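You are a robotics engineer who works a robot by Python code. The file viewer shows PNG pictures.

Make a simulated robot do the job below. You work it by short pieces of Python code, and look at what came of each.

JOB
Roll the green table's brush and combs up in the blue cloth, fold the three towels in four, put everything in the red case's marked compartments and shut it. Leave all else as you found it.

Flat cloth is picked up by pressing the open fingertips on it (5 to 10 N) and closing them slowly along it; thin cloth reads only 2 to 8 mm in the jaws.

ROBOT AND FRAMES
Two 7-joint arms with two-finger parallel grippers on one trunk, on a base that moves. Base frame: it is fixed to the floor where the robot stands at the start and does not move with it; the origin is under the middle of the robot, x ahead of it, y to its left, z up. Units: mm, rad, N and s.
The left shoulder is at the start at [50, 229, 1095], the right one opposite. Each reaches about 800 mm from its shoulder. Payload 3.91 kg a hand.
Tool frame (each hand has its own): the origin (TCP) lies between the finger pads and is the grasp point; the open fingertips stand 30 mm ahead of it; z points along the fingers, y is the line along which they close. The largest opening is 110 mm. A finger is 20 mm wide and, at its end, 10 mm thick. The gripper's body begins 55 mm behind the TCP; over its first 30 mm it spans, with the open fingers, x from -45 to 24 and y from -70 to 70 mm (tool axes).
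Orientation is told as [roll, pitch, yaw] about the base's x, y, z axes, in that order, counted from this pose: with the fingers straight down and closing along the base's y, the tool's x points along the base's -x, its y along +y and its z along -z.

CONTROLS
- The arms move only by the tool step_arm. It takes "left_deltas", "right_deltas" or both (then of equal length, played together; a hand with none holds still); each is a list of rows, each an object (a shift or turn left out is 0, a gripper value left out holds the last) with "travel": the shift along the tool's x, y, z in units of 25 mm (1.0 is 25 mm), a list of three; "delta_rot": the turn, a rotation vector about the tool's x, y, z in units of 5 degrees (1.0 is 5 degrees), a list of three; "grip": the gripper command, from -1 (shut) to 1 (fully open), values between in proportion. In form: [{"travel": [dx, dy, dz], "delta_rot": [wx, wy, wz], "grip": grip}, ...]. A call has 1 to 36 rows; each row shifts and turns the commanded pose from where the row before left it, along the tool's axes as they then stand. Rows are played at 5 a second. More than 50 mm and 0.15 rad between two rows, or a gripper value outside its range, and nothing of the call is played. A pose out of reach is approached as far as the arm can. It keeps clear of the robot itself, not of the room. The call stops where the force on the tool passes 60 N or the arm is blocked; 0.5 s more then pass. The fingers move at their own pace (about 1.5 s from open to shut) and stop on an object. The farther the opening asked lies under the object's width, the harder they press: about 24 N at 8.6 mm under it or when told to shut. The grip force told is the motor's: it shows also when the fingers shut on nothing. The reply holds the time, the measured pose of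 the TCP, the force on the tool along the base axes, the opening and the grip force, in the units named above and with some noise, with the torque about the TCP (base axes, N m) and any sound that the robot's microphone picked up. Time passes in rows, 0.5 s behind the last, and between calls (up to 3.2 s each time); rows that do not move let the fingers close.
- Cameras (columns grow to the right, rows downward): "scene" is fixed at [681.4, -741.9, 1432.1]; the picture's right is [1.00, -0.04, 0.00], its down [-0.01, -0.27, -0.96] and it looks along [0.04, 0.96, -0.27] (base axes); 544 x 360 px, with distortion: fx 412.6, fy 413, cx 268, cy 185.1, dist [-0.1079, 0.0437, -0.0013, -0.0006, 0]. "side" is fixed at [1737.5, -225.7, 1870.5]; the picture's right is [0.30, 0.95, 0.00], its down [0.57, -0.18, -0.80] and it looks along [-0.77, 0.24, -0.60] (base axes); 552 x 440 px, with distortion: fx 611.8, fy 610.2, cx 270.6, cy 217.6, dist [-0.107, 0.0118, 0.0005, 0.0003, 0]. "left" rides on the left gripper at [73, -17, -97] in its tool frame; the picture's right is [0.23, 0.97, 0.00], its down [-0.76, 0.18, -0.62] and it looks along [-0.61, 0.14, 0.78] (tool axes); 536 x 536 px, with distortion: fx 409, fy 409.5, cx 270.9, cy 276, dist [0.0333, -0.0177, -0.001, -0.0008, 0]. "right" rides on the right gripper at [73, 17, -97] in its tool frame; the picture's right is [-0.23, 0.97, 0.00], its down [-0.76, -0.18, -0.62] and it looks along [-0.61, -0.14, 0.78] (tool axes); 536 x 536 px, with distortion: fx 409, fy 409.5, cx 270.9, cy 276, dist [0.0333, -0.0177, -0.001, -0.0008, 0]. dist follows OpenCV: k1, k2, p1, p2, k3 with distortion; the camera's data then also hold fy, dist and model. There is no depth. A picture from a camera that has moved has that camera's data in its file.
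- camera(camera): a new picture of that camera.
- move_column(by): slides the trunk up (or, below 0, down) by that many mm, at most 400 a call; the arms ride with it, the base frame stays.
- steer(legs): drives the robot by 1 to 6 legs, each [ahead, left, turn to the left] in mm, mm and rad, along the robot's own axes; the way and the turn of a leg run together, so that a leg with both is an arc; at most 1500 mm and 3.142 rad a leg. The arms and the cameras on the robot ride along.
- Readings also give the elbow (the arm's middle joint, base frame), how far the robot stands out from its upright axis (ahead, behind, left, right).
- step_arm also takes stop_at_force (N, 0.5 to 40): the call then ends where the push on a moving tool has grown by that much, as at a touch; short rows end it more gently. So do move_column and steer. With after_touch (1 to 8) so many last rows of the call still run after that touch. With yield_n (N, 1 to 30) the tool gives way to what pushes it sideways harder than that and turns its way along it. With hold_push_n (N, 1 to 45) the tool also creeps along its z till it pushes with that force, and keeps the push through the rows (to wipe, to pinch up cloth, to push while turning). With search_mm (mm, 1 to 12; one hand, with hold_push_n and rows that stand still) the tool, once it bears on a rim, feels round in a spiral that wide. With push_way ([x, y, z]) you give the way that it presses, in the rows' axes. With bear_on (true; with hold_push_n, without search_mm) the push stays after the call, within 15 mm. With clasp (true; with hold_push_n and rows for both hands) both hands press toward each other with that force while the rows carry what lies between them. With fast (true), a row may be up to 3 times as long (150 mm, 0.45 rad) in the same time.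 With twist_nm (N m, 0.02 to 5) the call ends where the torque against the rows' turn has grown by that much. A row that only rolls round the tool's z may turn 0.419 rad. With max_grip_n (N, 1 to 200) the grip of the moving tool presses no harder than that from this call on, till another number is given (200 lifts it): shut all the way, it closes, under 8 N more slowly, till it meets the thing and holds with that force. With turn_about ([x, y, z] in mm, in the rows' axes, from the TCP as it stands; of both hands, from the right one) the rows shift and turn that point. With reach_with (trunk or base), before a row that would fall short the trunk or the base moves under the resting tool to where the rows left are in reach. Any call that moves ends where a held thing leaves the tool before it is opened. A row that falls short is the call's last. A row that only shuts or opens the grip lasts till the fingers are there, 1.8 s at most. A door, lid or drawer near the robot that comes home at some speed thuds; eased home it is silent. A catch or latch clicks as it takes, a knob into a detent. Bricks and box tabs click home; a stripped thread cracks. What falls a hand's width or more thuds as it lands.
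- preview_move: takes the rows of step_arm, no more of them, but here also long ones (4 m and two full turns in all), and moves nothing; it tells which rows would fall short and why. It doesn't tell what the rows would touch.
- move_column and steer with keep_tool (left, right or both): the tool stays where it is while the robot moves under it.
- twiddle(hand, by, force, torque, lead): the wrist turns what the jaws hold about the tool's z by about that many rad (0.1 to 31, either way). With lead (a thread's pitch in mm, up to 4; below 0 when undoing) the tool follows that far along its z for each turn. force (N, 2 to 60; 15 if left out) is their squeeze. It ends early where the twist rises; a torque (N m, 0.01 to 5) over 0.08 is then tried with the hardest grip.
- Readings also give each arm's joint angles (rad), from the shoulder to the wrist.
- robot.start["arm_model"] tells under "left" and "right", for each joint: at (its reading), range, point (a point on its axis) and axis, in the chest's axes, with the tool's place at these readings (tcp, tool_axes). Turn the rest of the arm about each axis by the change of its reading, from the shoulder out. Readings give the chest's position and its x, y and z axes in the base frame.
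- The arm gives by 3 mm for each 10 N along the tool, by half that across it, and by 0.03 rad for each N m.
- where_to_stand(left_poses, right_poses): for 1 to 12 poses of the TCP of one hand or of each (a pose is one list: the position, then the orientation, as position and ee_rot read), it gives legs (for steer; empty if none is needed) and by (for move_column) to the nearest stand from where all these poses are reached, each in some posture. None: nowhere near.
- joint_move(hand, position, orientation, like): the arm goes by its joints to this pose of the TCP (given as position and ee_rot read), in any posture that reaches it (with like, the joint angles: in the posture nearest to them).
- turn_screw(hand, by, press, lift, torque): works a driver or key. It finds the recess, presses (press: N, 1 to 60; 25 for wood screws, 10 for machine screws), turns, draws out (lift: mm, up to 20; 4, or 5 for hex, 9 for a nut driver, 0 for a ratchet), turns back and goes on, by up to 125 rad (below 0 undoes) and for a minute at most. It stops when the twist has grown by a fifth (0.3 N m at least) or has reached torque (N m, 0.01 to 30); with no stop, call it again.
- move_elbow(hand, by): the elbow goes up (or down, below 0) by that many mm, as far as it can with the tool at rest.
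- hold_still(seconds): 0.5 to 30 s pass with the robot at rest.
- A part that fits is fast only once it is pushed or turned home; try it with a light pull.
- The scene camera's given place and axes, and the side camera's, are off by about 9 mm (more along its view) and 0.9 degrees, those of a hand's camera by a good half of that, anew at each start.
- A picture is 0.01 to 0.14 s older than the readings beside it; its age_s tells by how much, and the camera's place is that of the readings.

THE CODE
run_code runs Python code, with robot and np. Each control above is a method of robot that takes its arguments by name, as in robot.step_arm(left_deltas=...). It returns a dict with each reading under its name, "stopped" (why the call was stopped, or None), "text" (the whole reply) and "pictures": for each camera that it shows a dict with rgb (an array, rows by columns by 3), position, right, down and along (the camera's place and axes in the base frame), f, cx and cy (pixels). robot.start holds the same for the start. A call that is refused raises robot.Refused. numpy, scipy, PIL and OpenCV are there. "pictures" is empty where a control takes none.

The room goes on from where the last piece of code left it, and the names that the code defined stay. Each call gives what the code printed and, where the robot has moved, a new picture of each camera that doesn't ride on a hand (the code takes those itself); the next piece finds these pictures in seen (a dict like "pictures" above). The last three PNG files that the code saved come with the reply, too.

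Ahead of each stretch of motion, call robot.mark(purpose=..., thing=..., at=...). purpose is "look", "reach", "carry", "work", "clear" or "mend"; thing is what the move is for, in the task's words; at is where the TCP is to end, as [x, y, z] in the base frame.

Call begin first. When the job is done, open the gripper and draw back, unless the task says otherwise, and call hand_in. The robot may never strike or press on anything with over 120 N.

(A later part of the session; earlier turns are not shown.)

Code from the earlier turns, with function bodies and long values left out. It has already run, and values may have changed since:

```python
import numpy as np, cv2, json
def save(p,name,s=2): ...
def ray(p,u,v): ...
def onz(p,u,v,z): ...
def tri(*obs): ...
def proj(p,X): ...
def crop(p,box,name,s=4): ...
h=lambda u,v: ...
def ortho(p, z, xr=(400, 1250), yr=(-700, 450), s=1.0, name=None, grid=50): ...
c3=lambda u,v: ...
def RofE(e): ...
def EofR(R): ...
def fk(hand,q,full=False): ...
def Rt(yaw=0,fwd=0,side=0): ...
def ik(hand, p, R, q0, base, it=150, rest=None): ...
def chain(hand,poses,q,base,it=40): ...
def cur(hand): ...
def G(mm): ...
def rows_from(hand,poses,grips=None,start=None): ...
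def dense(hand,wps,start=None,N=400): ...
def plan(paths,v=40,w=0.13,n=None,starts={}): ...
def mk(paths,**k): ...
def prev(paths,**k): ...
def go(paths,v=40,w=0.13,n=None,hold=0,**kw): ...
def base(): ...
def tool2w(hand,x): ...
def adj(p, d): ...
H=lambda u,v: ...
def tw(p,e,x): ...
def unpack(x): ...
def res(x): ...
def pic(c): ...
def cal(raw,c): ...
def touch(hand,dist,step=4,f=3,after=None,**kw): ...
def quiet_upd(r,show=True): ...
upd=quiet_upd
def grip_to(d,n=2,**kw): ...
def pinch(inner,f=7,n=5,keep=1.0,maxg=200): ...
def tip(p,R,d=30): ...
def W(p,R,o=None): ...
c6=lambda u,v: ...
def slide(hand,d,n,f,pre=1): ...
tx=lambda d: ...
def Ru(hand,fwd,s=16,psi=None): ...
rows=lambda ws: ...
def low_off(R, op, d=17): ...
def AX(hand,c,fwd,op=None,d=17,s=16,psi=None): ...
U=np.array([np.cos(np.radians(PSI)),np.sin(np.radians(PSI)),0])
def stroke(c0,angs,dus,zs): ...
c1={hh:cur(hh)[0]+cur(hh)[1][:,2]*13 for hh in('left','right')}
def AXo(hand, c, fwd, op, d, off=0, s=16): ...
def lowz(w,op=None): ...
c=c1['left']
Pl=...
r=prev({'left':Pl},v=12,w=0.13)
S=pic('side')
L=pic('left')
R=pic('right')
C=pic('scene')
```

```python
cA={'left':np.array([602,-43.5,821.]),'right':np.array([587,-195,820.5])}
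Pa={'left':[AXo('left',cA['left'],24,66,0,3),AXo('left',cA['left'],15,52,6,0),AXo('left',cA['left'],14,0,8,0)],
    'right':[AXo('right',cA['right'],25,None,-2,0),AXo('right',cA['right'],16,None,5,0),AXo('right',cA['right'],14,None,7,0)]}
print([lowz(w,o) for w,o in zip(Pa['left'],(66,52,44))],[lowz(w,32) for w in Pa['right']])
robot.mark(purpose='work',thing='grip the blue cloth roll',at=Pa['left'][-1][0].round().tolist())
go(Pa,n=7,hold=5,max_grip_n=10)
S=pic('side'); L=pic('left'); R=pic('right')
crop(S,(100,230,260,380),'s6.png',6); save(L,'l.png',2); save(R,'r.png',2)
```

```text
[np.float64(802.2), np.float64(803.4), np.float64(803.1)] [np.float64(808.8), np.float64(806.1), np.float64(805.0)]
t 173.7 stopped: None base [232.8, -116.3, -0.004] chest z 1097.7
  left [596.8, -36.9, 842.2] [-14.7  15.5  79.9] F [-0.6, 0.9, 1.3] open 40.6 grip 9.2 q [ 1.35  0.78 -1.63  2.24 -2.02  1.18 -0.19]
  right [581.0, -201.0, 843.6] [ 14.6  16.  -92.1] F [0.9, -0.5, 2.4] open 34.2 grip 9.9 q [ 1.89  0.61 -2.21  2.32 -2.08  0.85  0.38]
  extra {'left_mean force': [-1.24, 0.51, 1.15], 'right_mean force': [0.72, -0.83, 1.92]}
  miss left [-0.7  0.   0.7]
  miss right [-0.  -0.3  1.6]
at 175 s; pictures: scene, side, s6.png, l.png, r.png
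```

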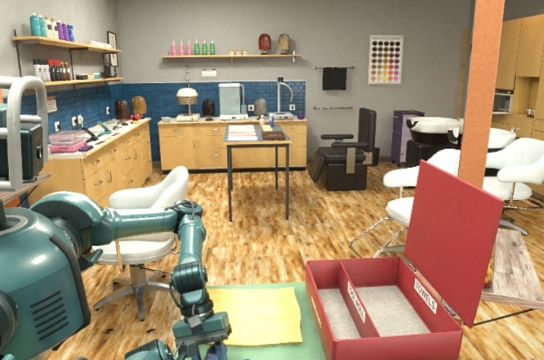

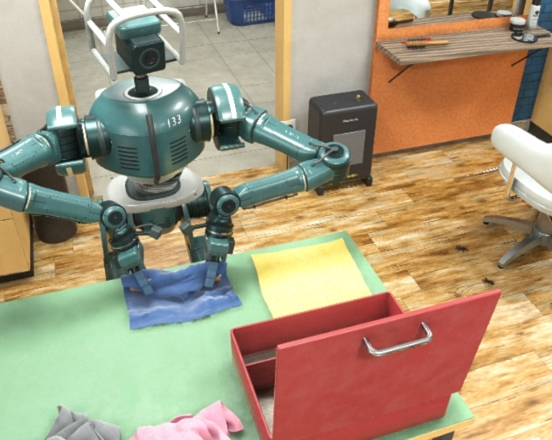

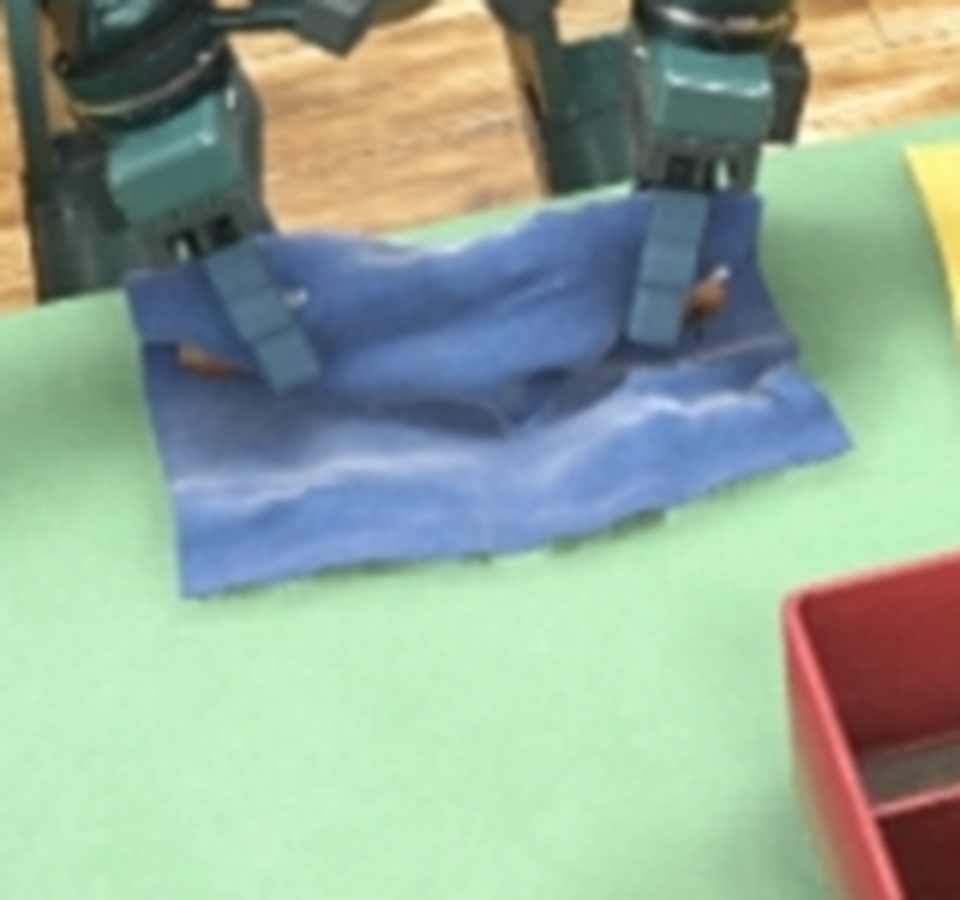

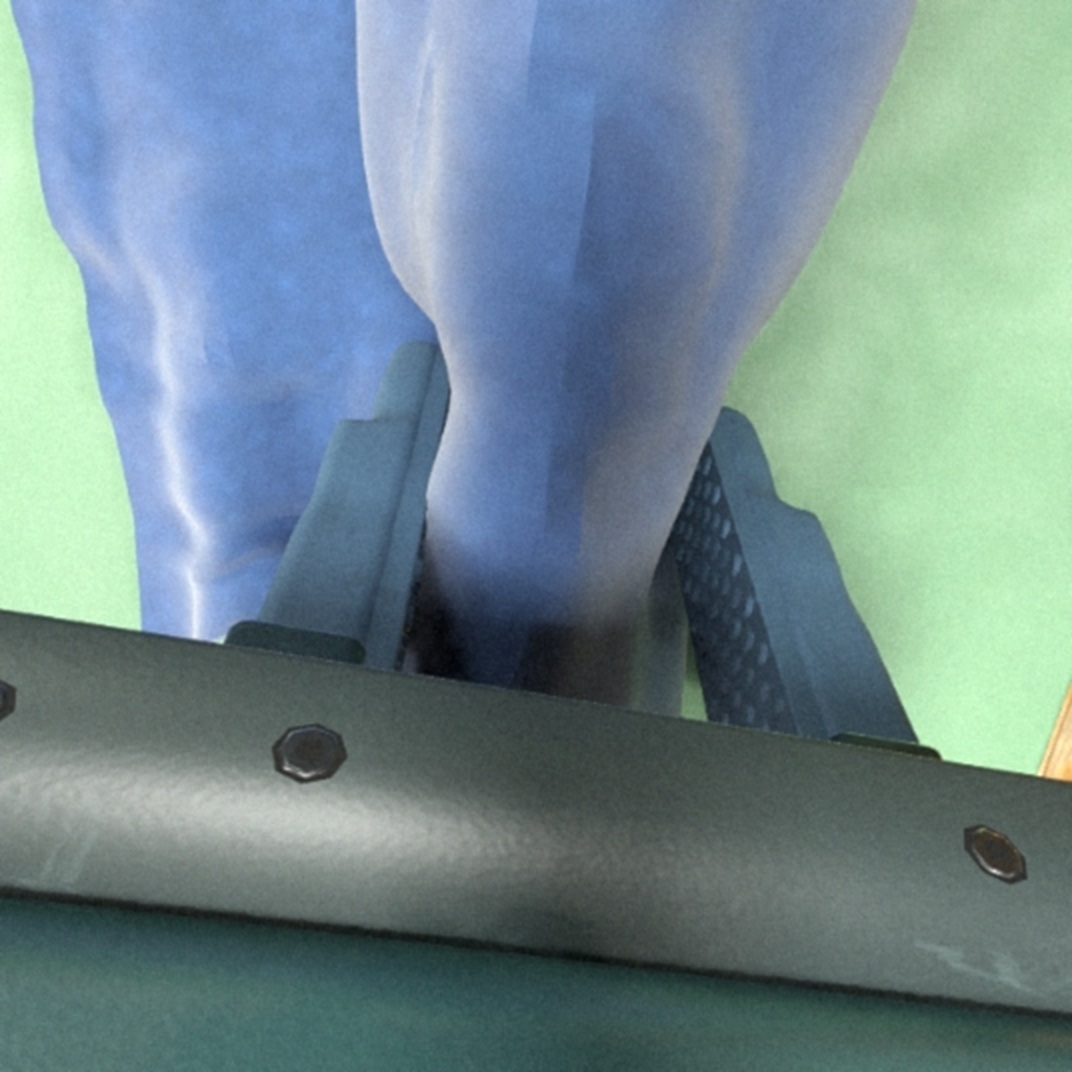

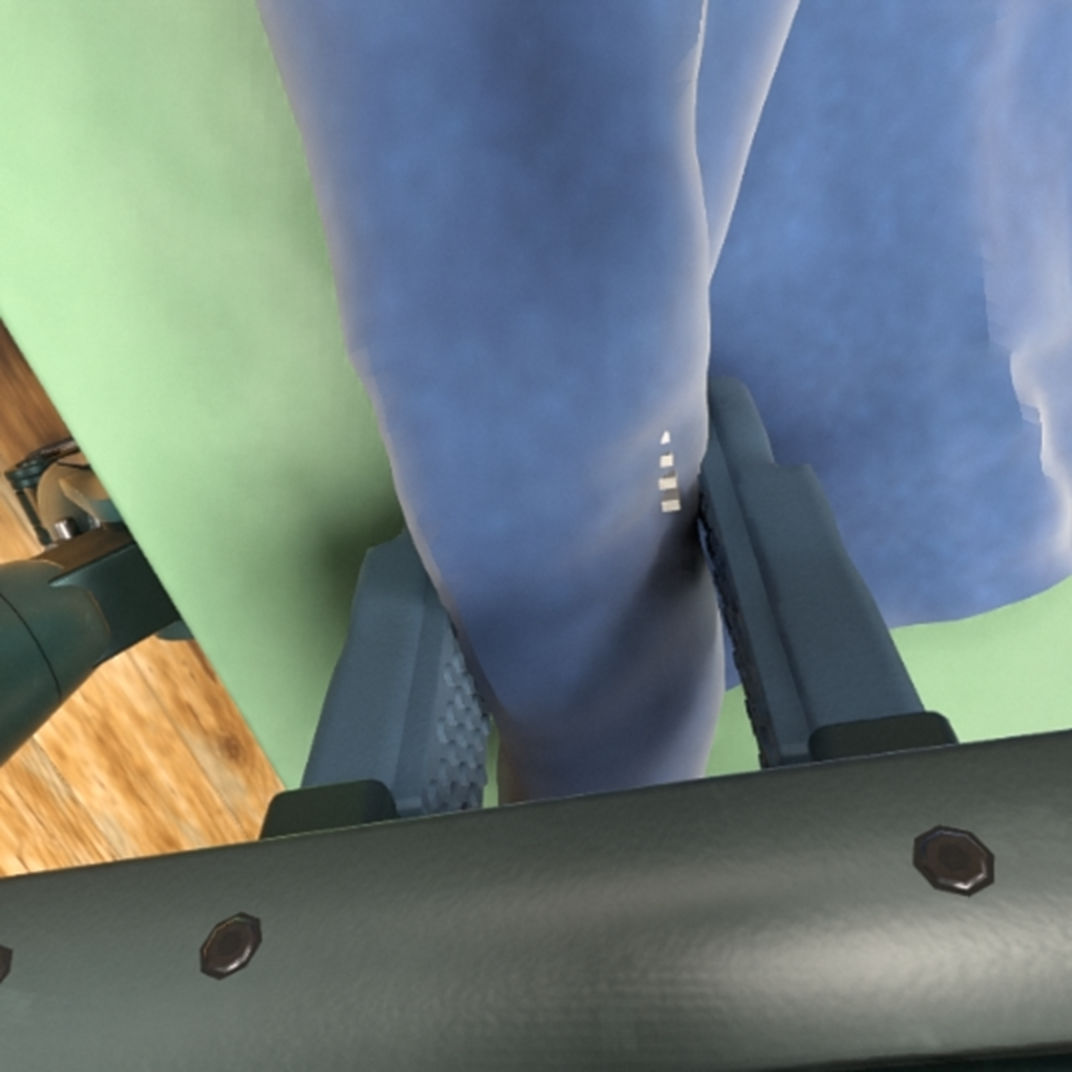

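```python
def stroke2(cs,angs,dus,d,op,zmin=803):
    out={hh:[] for hh in cs}
    for a,du in zip(angs,dus):
        z=max(max(cs[hh][2] for hh in cs),zmin-low_off(Ru('left',a),op,d))
        for hh in cs: out[hh].append(AX(hh,np.r_[(cs[hh]+U*du)[:2],z],a,d=d))
    return out
cB={hh:cur(hh)[0]+cur(hh)[1][:,2]*22 for hh in('left','right')};print(cB)
P2=stroke2(cB,[-2,-16,-30,-44,-58],[1,2,0,-3,-6],8,41)
print([lowz(w,41) for w in P2['left']],[lowz(w,34) for w in P2['right']])
r=prev(P2,w=0.11)
if 'every row is in reach' in r['text']:
    robot.mark(purpose='work',thing='roll the brush and combs up in the blue cloth',at=P2['left'][-1][0].round().tolist())
    go(P2,w=0.11)
S=pic('side'); L=pic('left'); R=pic('right')
crop(S,(100,230,260,380),'s6.png',6); save(L,'l.png',2); save(R,'r.png',2)
```

```text
{'left': array([601.2818164 , -43.48830749, 821.69371983]), 'right': array([ 586.76362484, -195.34770696,  823.13460941])}
[np.float64(811.6), np.float64(804.7), np.float64(803.0), np.float64(803.0), np.float64(803.0)] [np.float64(811.8), np.float64(805.7), np.float64(804.8), np.float64(805.4), np.float64(806.0)]
13 rows: every row is in reach
t 181.7 stopped: None base [232.8, -116.3, -0.004] chest z 1097.5
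  left [614.4, -39.5, 845.0] [59.2  8.5 97.7] F [0.4, -3.4, -1.2] open 38.9 grip 9.4 q [ 1.26  0.37 -1.57  1.18 -0.88  1.88 -0.62]
  right [598.0, -202.9, 844.4] [ -59.1    8.1 -109.7] F [-0.2, -0.3, -0.1] open 31.6 grip 8.0 q [ 1.47  0.48 -1.93  1.37 -0.59  1.55 -0.64]
  miss left [ 0.6 -0.8 -0.6]
  miss right [ 0.  -0.3 -1.2]
at 183 s; pictures: scene, side, s6.png, l.png, r.png
```

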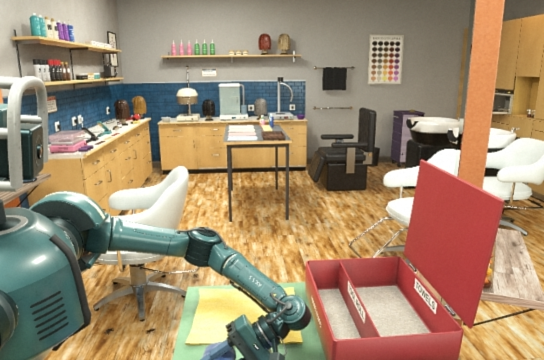

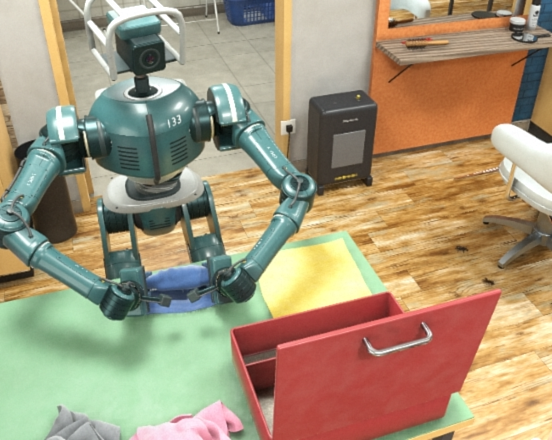

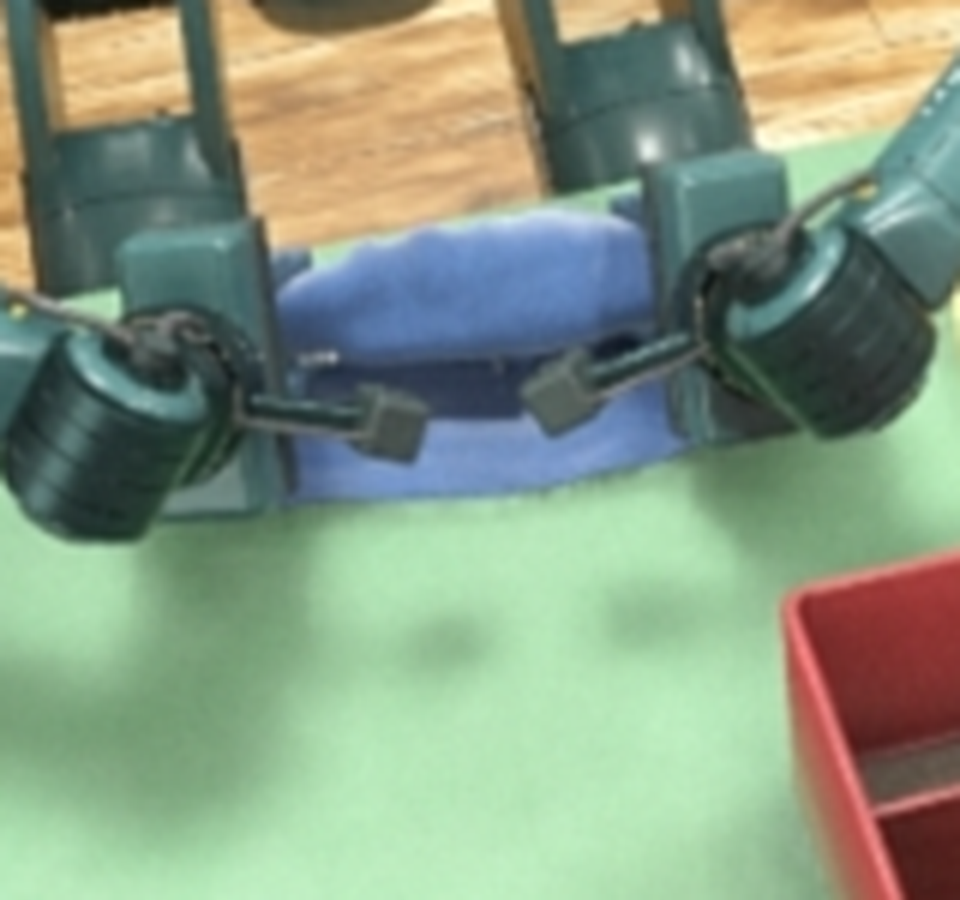

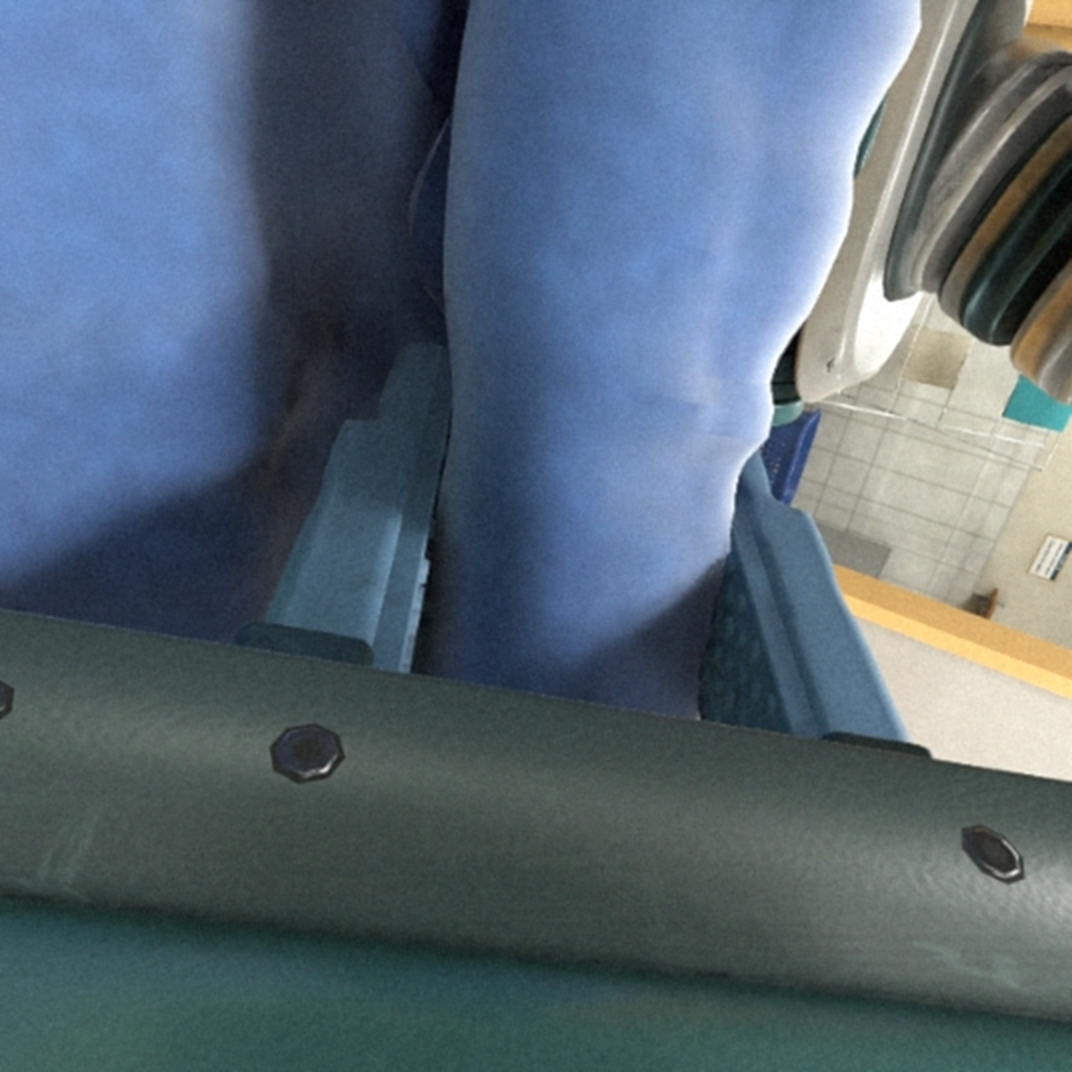

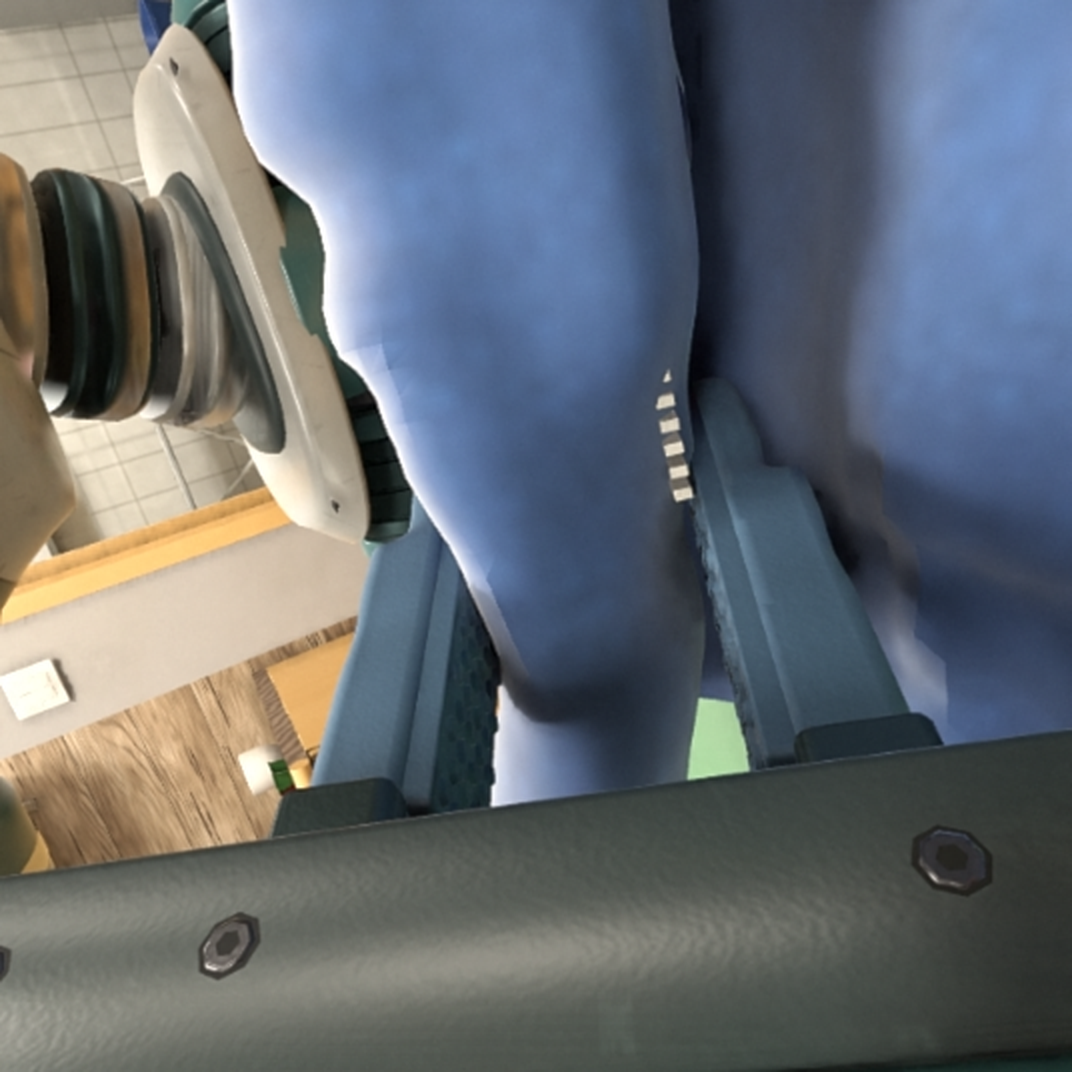

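```python
print('tail',[onz(S,*c6(u,v),801).round().tolist() for u,v in[(300,505),(520,492),(690,455)]])
c2={hh:cur(hh)[0]+cur(hh)[1][:,2]*22 for hh in('left','right')};print(c2)
c=c2['right']
Pr=[AXo('right',c,-57,58,3,-12),AXo('right',c,-42,96,-12,-8),AXo('right',c,0,100,-6,6),AXo('right',c,24,92,2,8),AXo('right',c,35,82,6,8)]
print([lowz(w) for w in Pr])
robot.mark(purpose='reach',thing='blue cloth roll (next grip, right hand)',at=Pr[-1][0].round().tolist())
go({'right':Pr},v=12,w=0.13)
S=pic('side'); L=pic('left'); R=pic('right')
crop(S,(100,230,260,380),'s6.png',6); save(L,'l.png',2); save(R,'r.png',2)
```

```text
tail [[663.0, -207.0, 801.0], [682.0, -121.0, 801.0], [682.0, -50.0, 801.0]]
{'left': array([595.89777351, -43.67494654, 833.85381518]), 'right': array([ 580.75973019, -195.03459266,  833.22375447])}
[np.float64(807.5), np.float64(806.3), np.float64(836.2), np.float64(809.4), np.float64(801.6)]
t 186.8 stopped: None base [232.8, -116.3, -0.004] chest z 1096.9
  left [614.4, -39.4, 844.7] [59.1  8.5 97.7] F [0.2, -3.4, -1.0] open 38.9 grip 9.0 q [ 1.26  0.37 -1.57  1.18 -0.88  1.88 -0.62]
  right [573.2, -200.5, 856.7] [ 36.3  13.4 -86.3] F [0.0, -0.8, 0.7] open 81.2 grip 0.1 q [ 1.79  0.55 -2.22  2.5  -2.62  1.23  0.7 ]
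  miss right [-0.2  0.4 -0. ]
at 187 s; pictures: scene, side, s6.png, l.png, r.png
```

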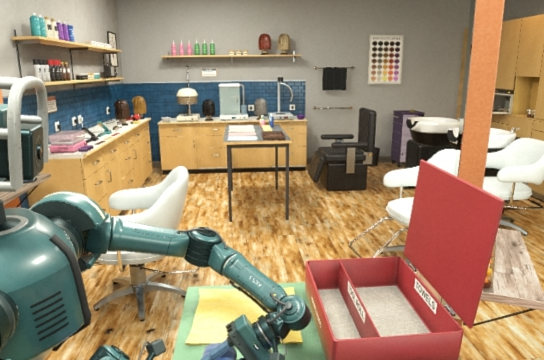

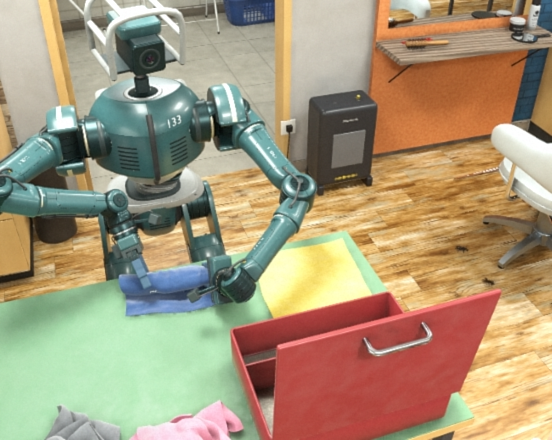

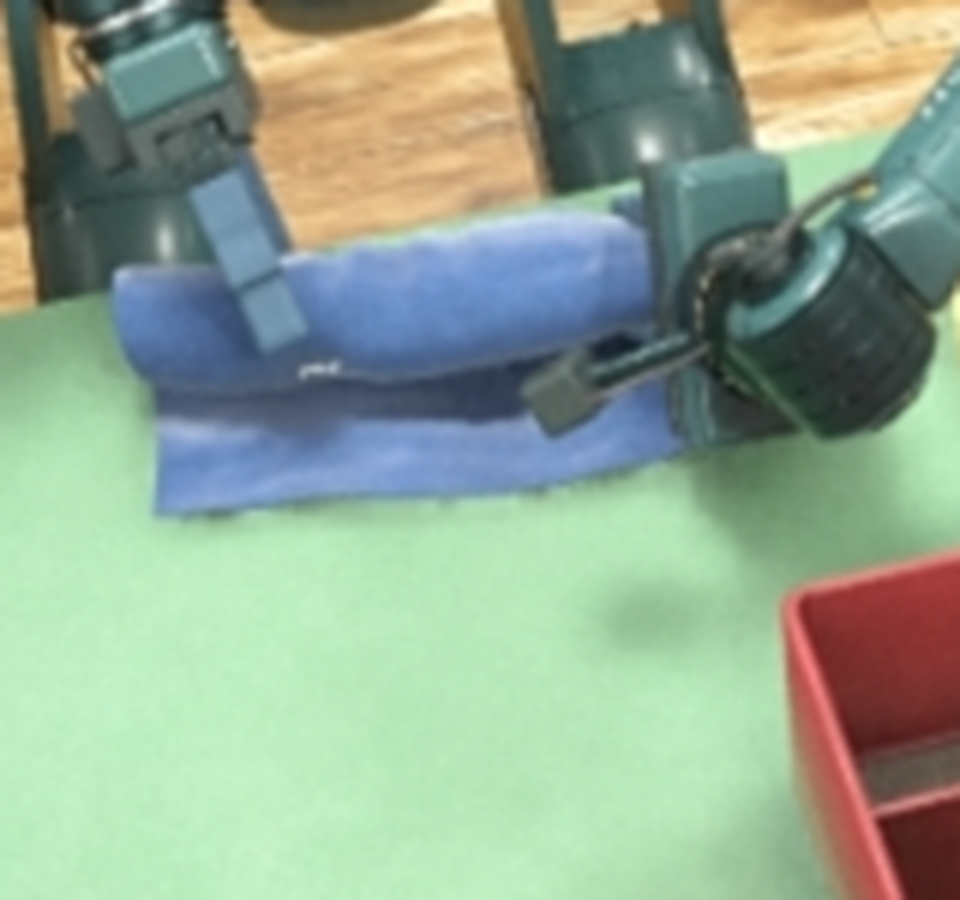

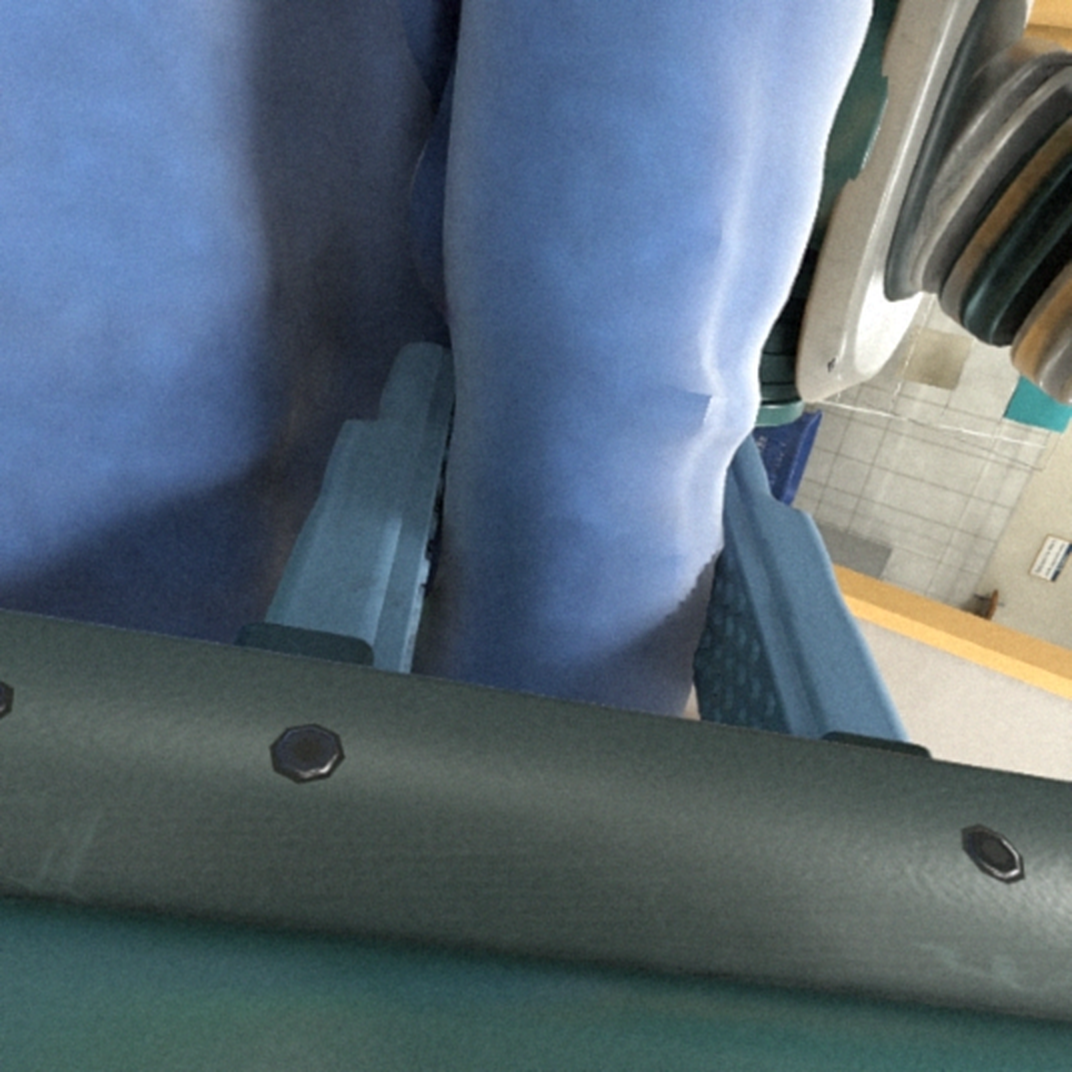

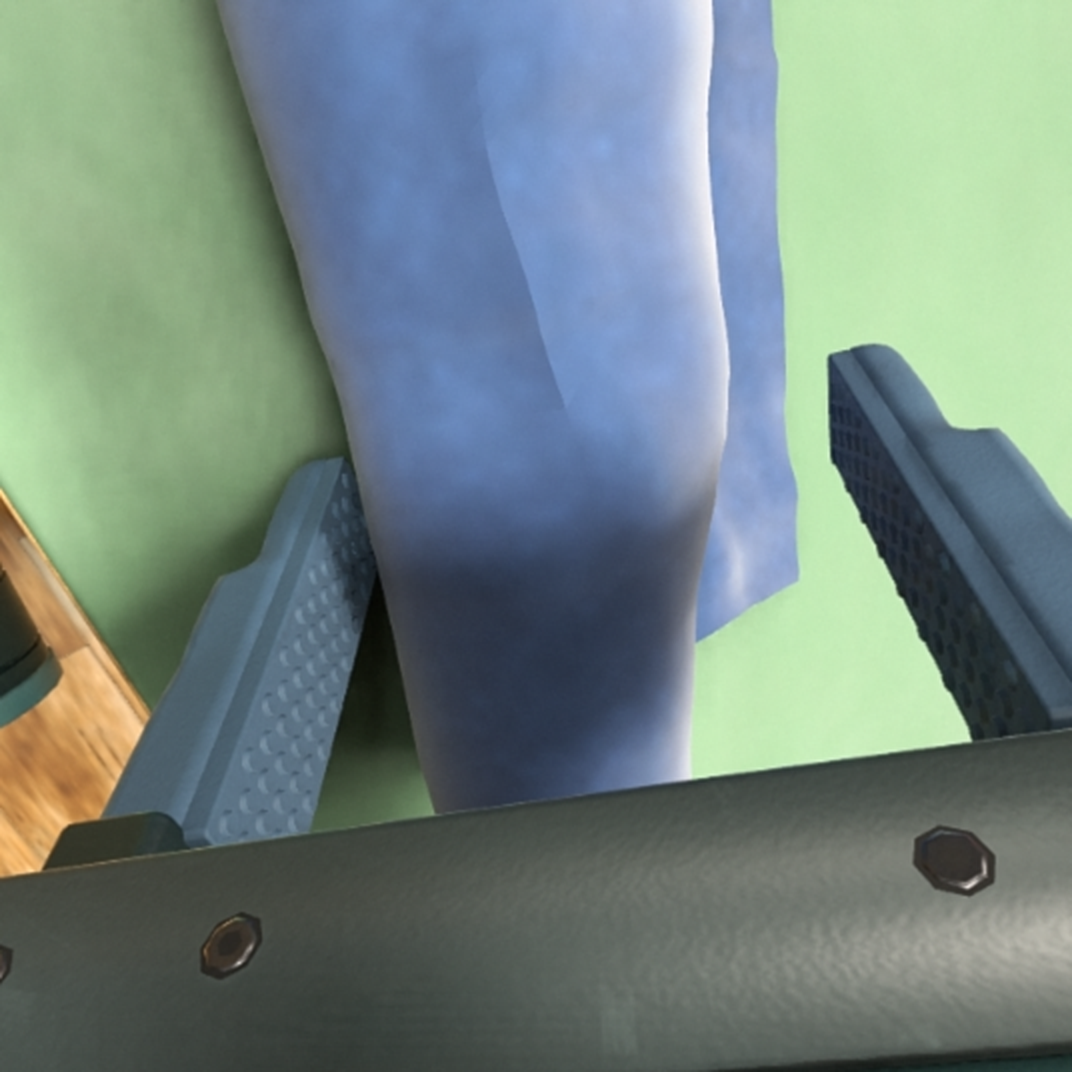

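```python
print([onz(S,*c6(320,370),z).round() for z in(815,822,830)])
Pc=[AXo('right',c,35,62,11,6),AXo('right',c,35,44,16,4),AXo('right',c,35,0,19,2)]
print([lowz(w,o) for w,o in zip(Pc,(62,44,34))])
robot.mark(purpose='work',thing='grip the blue cloth roll',at=Pc[-1][0].round().tolist())
go({'right':Pc},n=6,hold=6,max_grip_n=10)
S=pic('side'); R=pic('right')
crop(S,(100,230,260,380),'s6.png',6); save(R,'r.png',2)
```

```text
[array([ 602., -188.,  815.]), array([ 610., -188.,  822.]), array([ 618., -189.,  830.])]
[np.float64(802.2), np.float64(802.3), np.float64(801.7)]
t 189.9 stopped: None base [232.8, -116.3, -0.004] chest z 1097.6
  left [614.7, -38.5, 844.5] [59.   8.4 97.8] F [0.3, -3.0, -1.0] open 38.6 grip 9.6 q [ 1.26  0.37 -1.57  1.18 -0.89  1.88 -0.62]
  right [576.2, -198.3, 842.8] [ 35.8  12.8 -86.7] F [0.0, -0.5, 0.1] open 29.1 grip 8.9 q [ 1.76  0.52 -2.24  2.47 -2.64  1.23  0.71]
  extra {'left_mean force': [0.45, -3.15, -1.04], 'right_mean force': [-3.86, -2.61, 5.96]}
  miss right [ 0.2 -0.7 -0.2]
at 191 s; pictures: scene, side, s6.png, r.png
```

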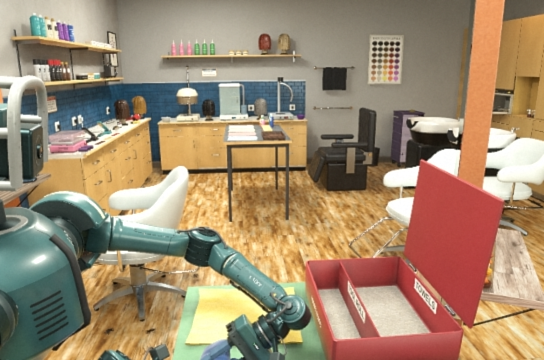

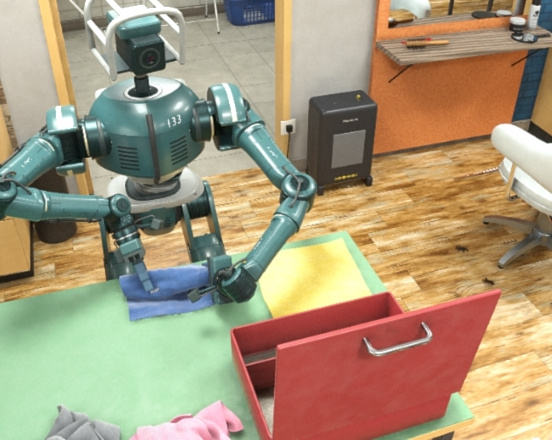

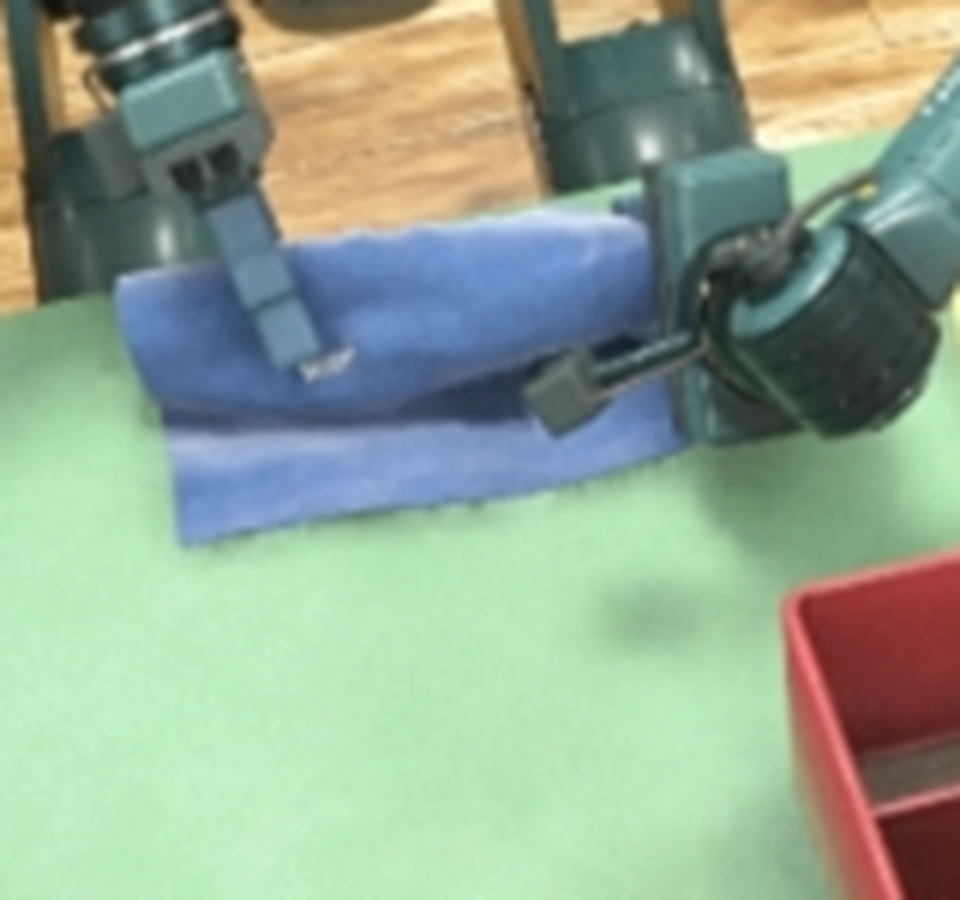

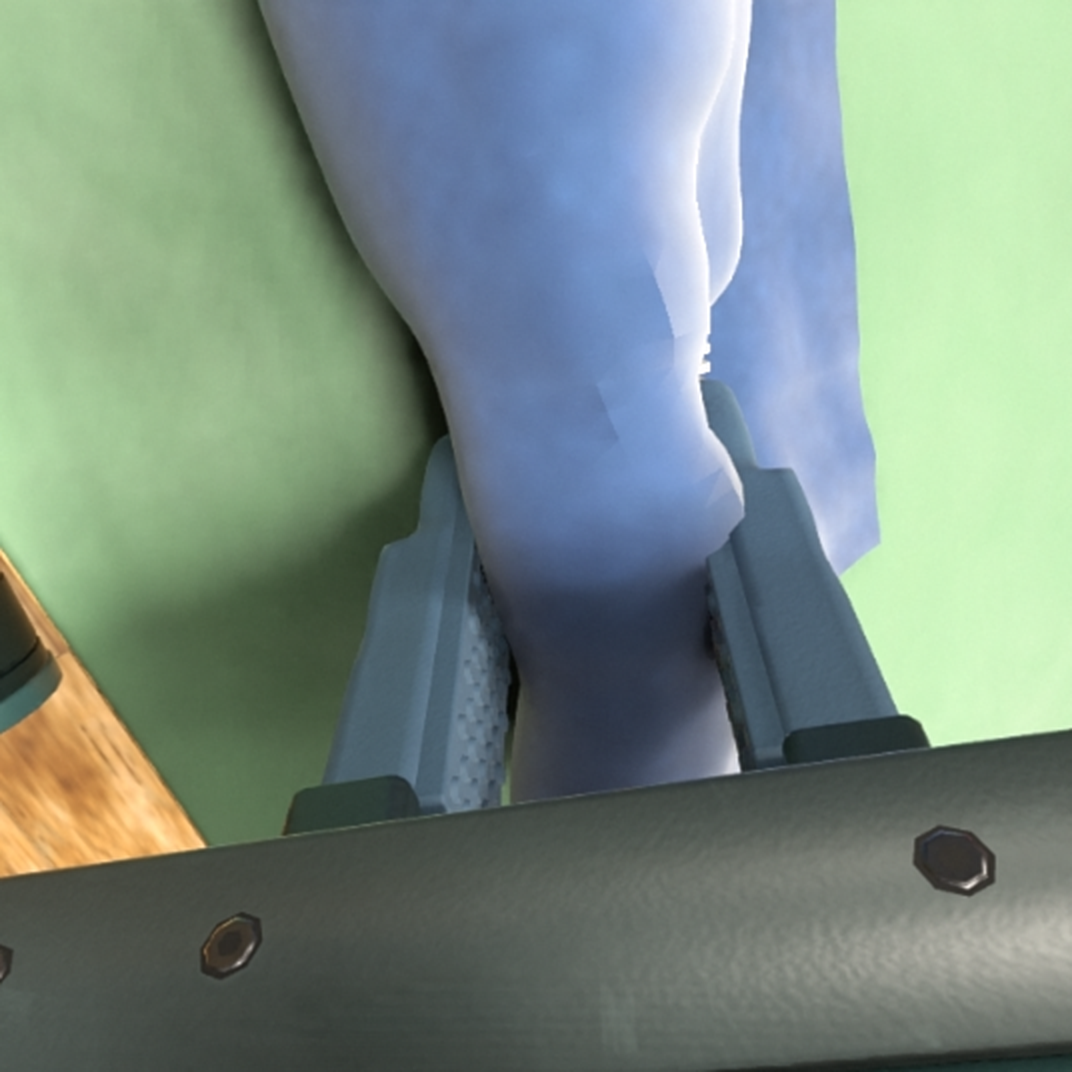

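```python
c=c2['left']
Pl=[AXo('left',c,-57,60,3,-10),AXo('left',c,-42,98,-12,-8),AXo('left',c,0,102,-8,4),AXo('left',c,22,98,-1,6),AXo('left',c,34,88,2,7)]
print([lowz(w) for w in Pl])
robot.mark(purpose='reach',thing='blue cloth roll (next grip, left hand)',at=Pl[-1][0].round().tolist())
go({'left':Pl},v=12,w=0.13)
S=pic('side'); L=pic('left'); R=pic('right')
crop(S,(100,230,260,380),'s6.png',6); save(L,'l.png',2); save(R,'r.png',2)
```

```text
[np.float64(805.6), np.float64(806.3), np.float64(838.8), np.float64(812.3), np.float64(803.7)]
t 194.9 stopped: None base [232.8, -116.3, -0.004] chest z 1097.5
  left [587.0, -35.4, 860.5] [-34.8  13.6  74.8] F [1.0, 0.9, -1.0] open 87.1 grip 0.1 q [ 1.32  0.84 -1.71  2.46 -2.53  1.22  0.03]
  right [576.2, -198.3, 842.8] [ 35.8  12.7 -86.7] F [0.1, -0.5, -0.2] open 29.1 grip 8.8 q [ 1.76  0.52 -2.24  2.47 -2.64  1.23  0.71]
  miss left [-0.5 -0.4  0.4]
at 195 s; pictures: scene, side, s6.png, l.png, r.png
```

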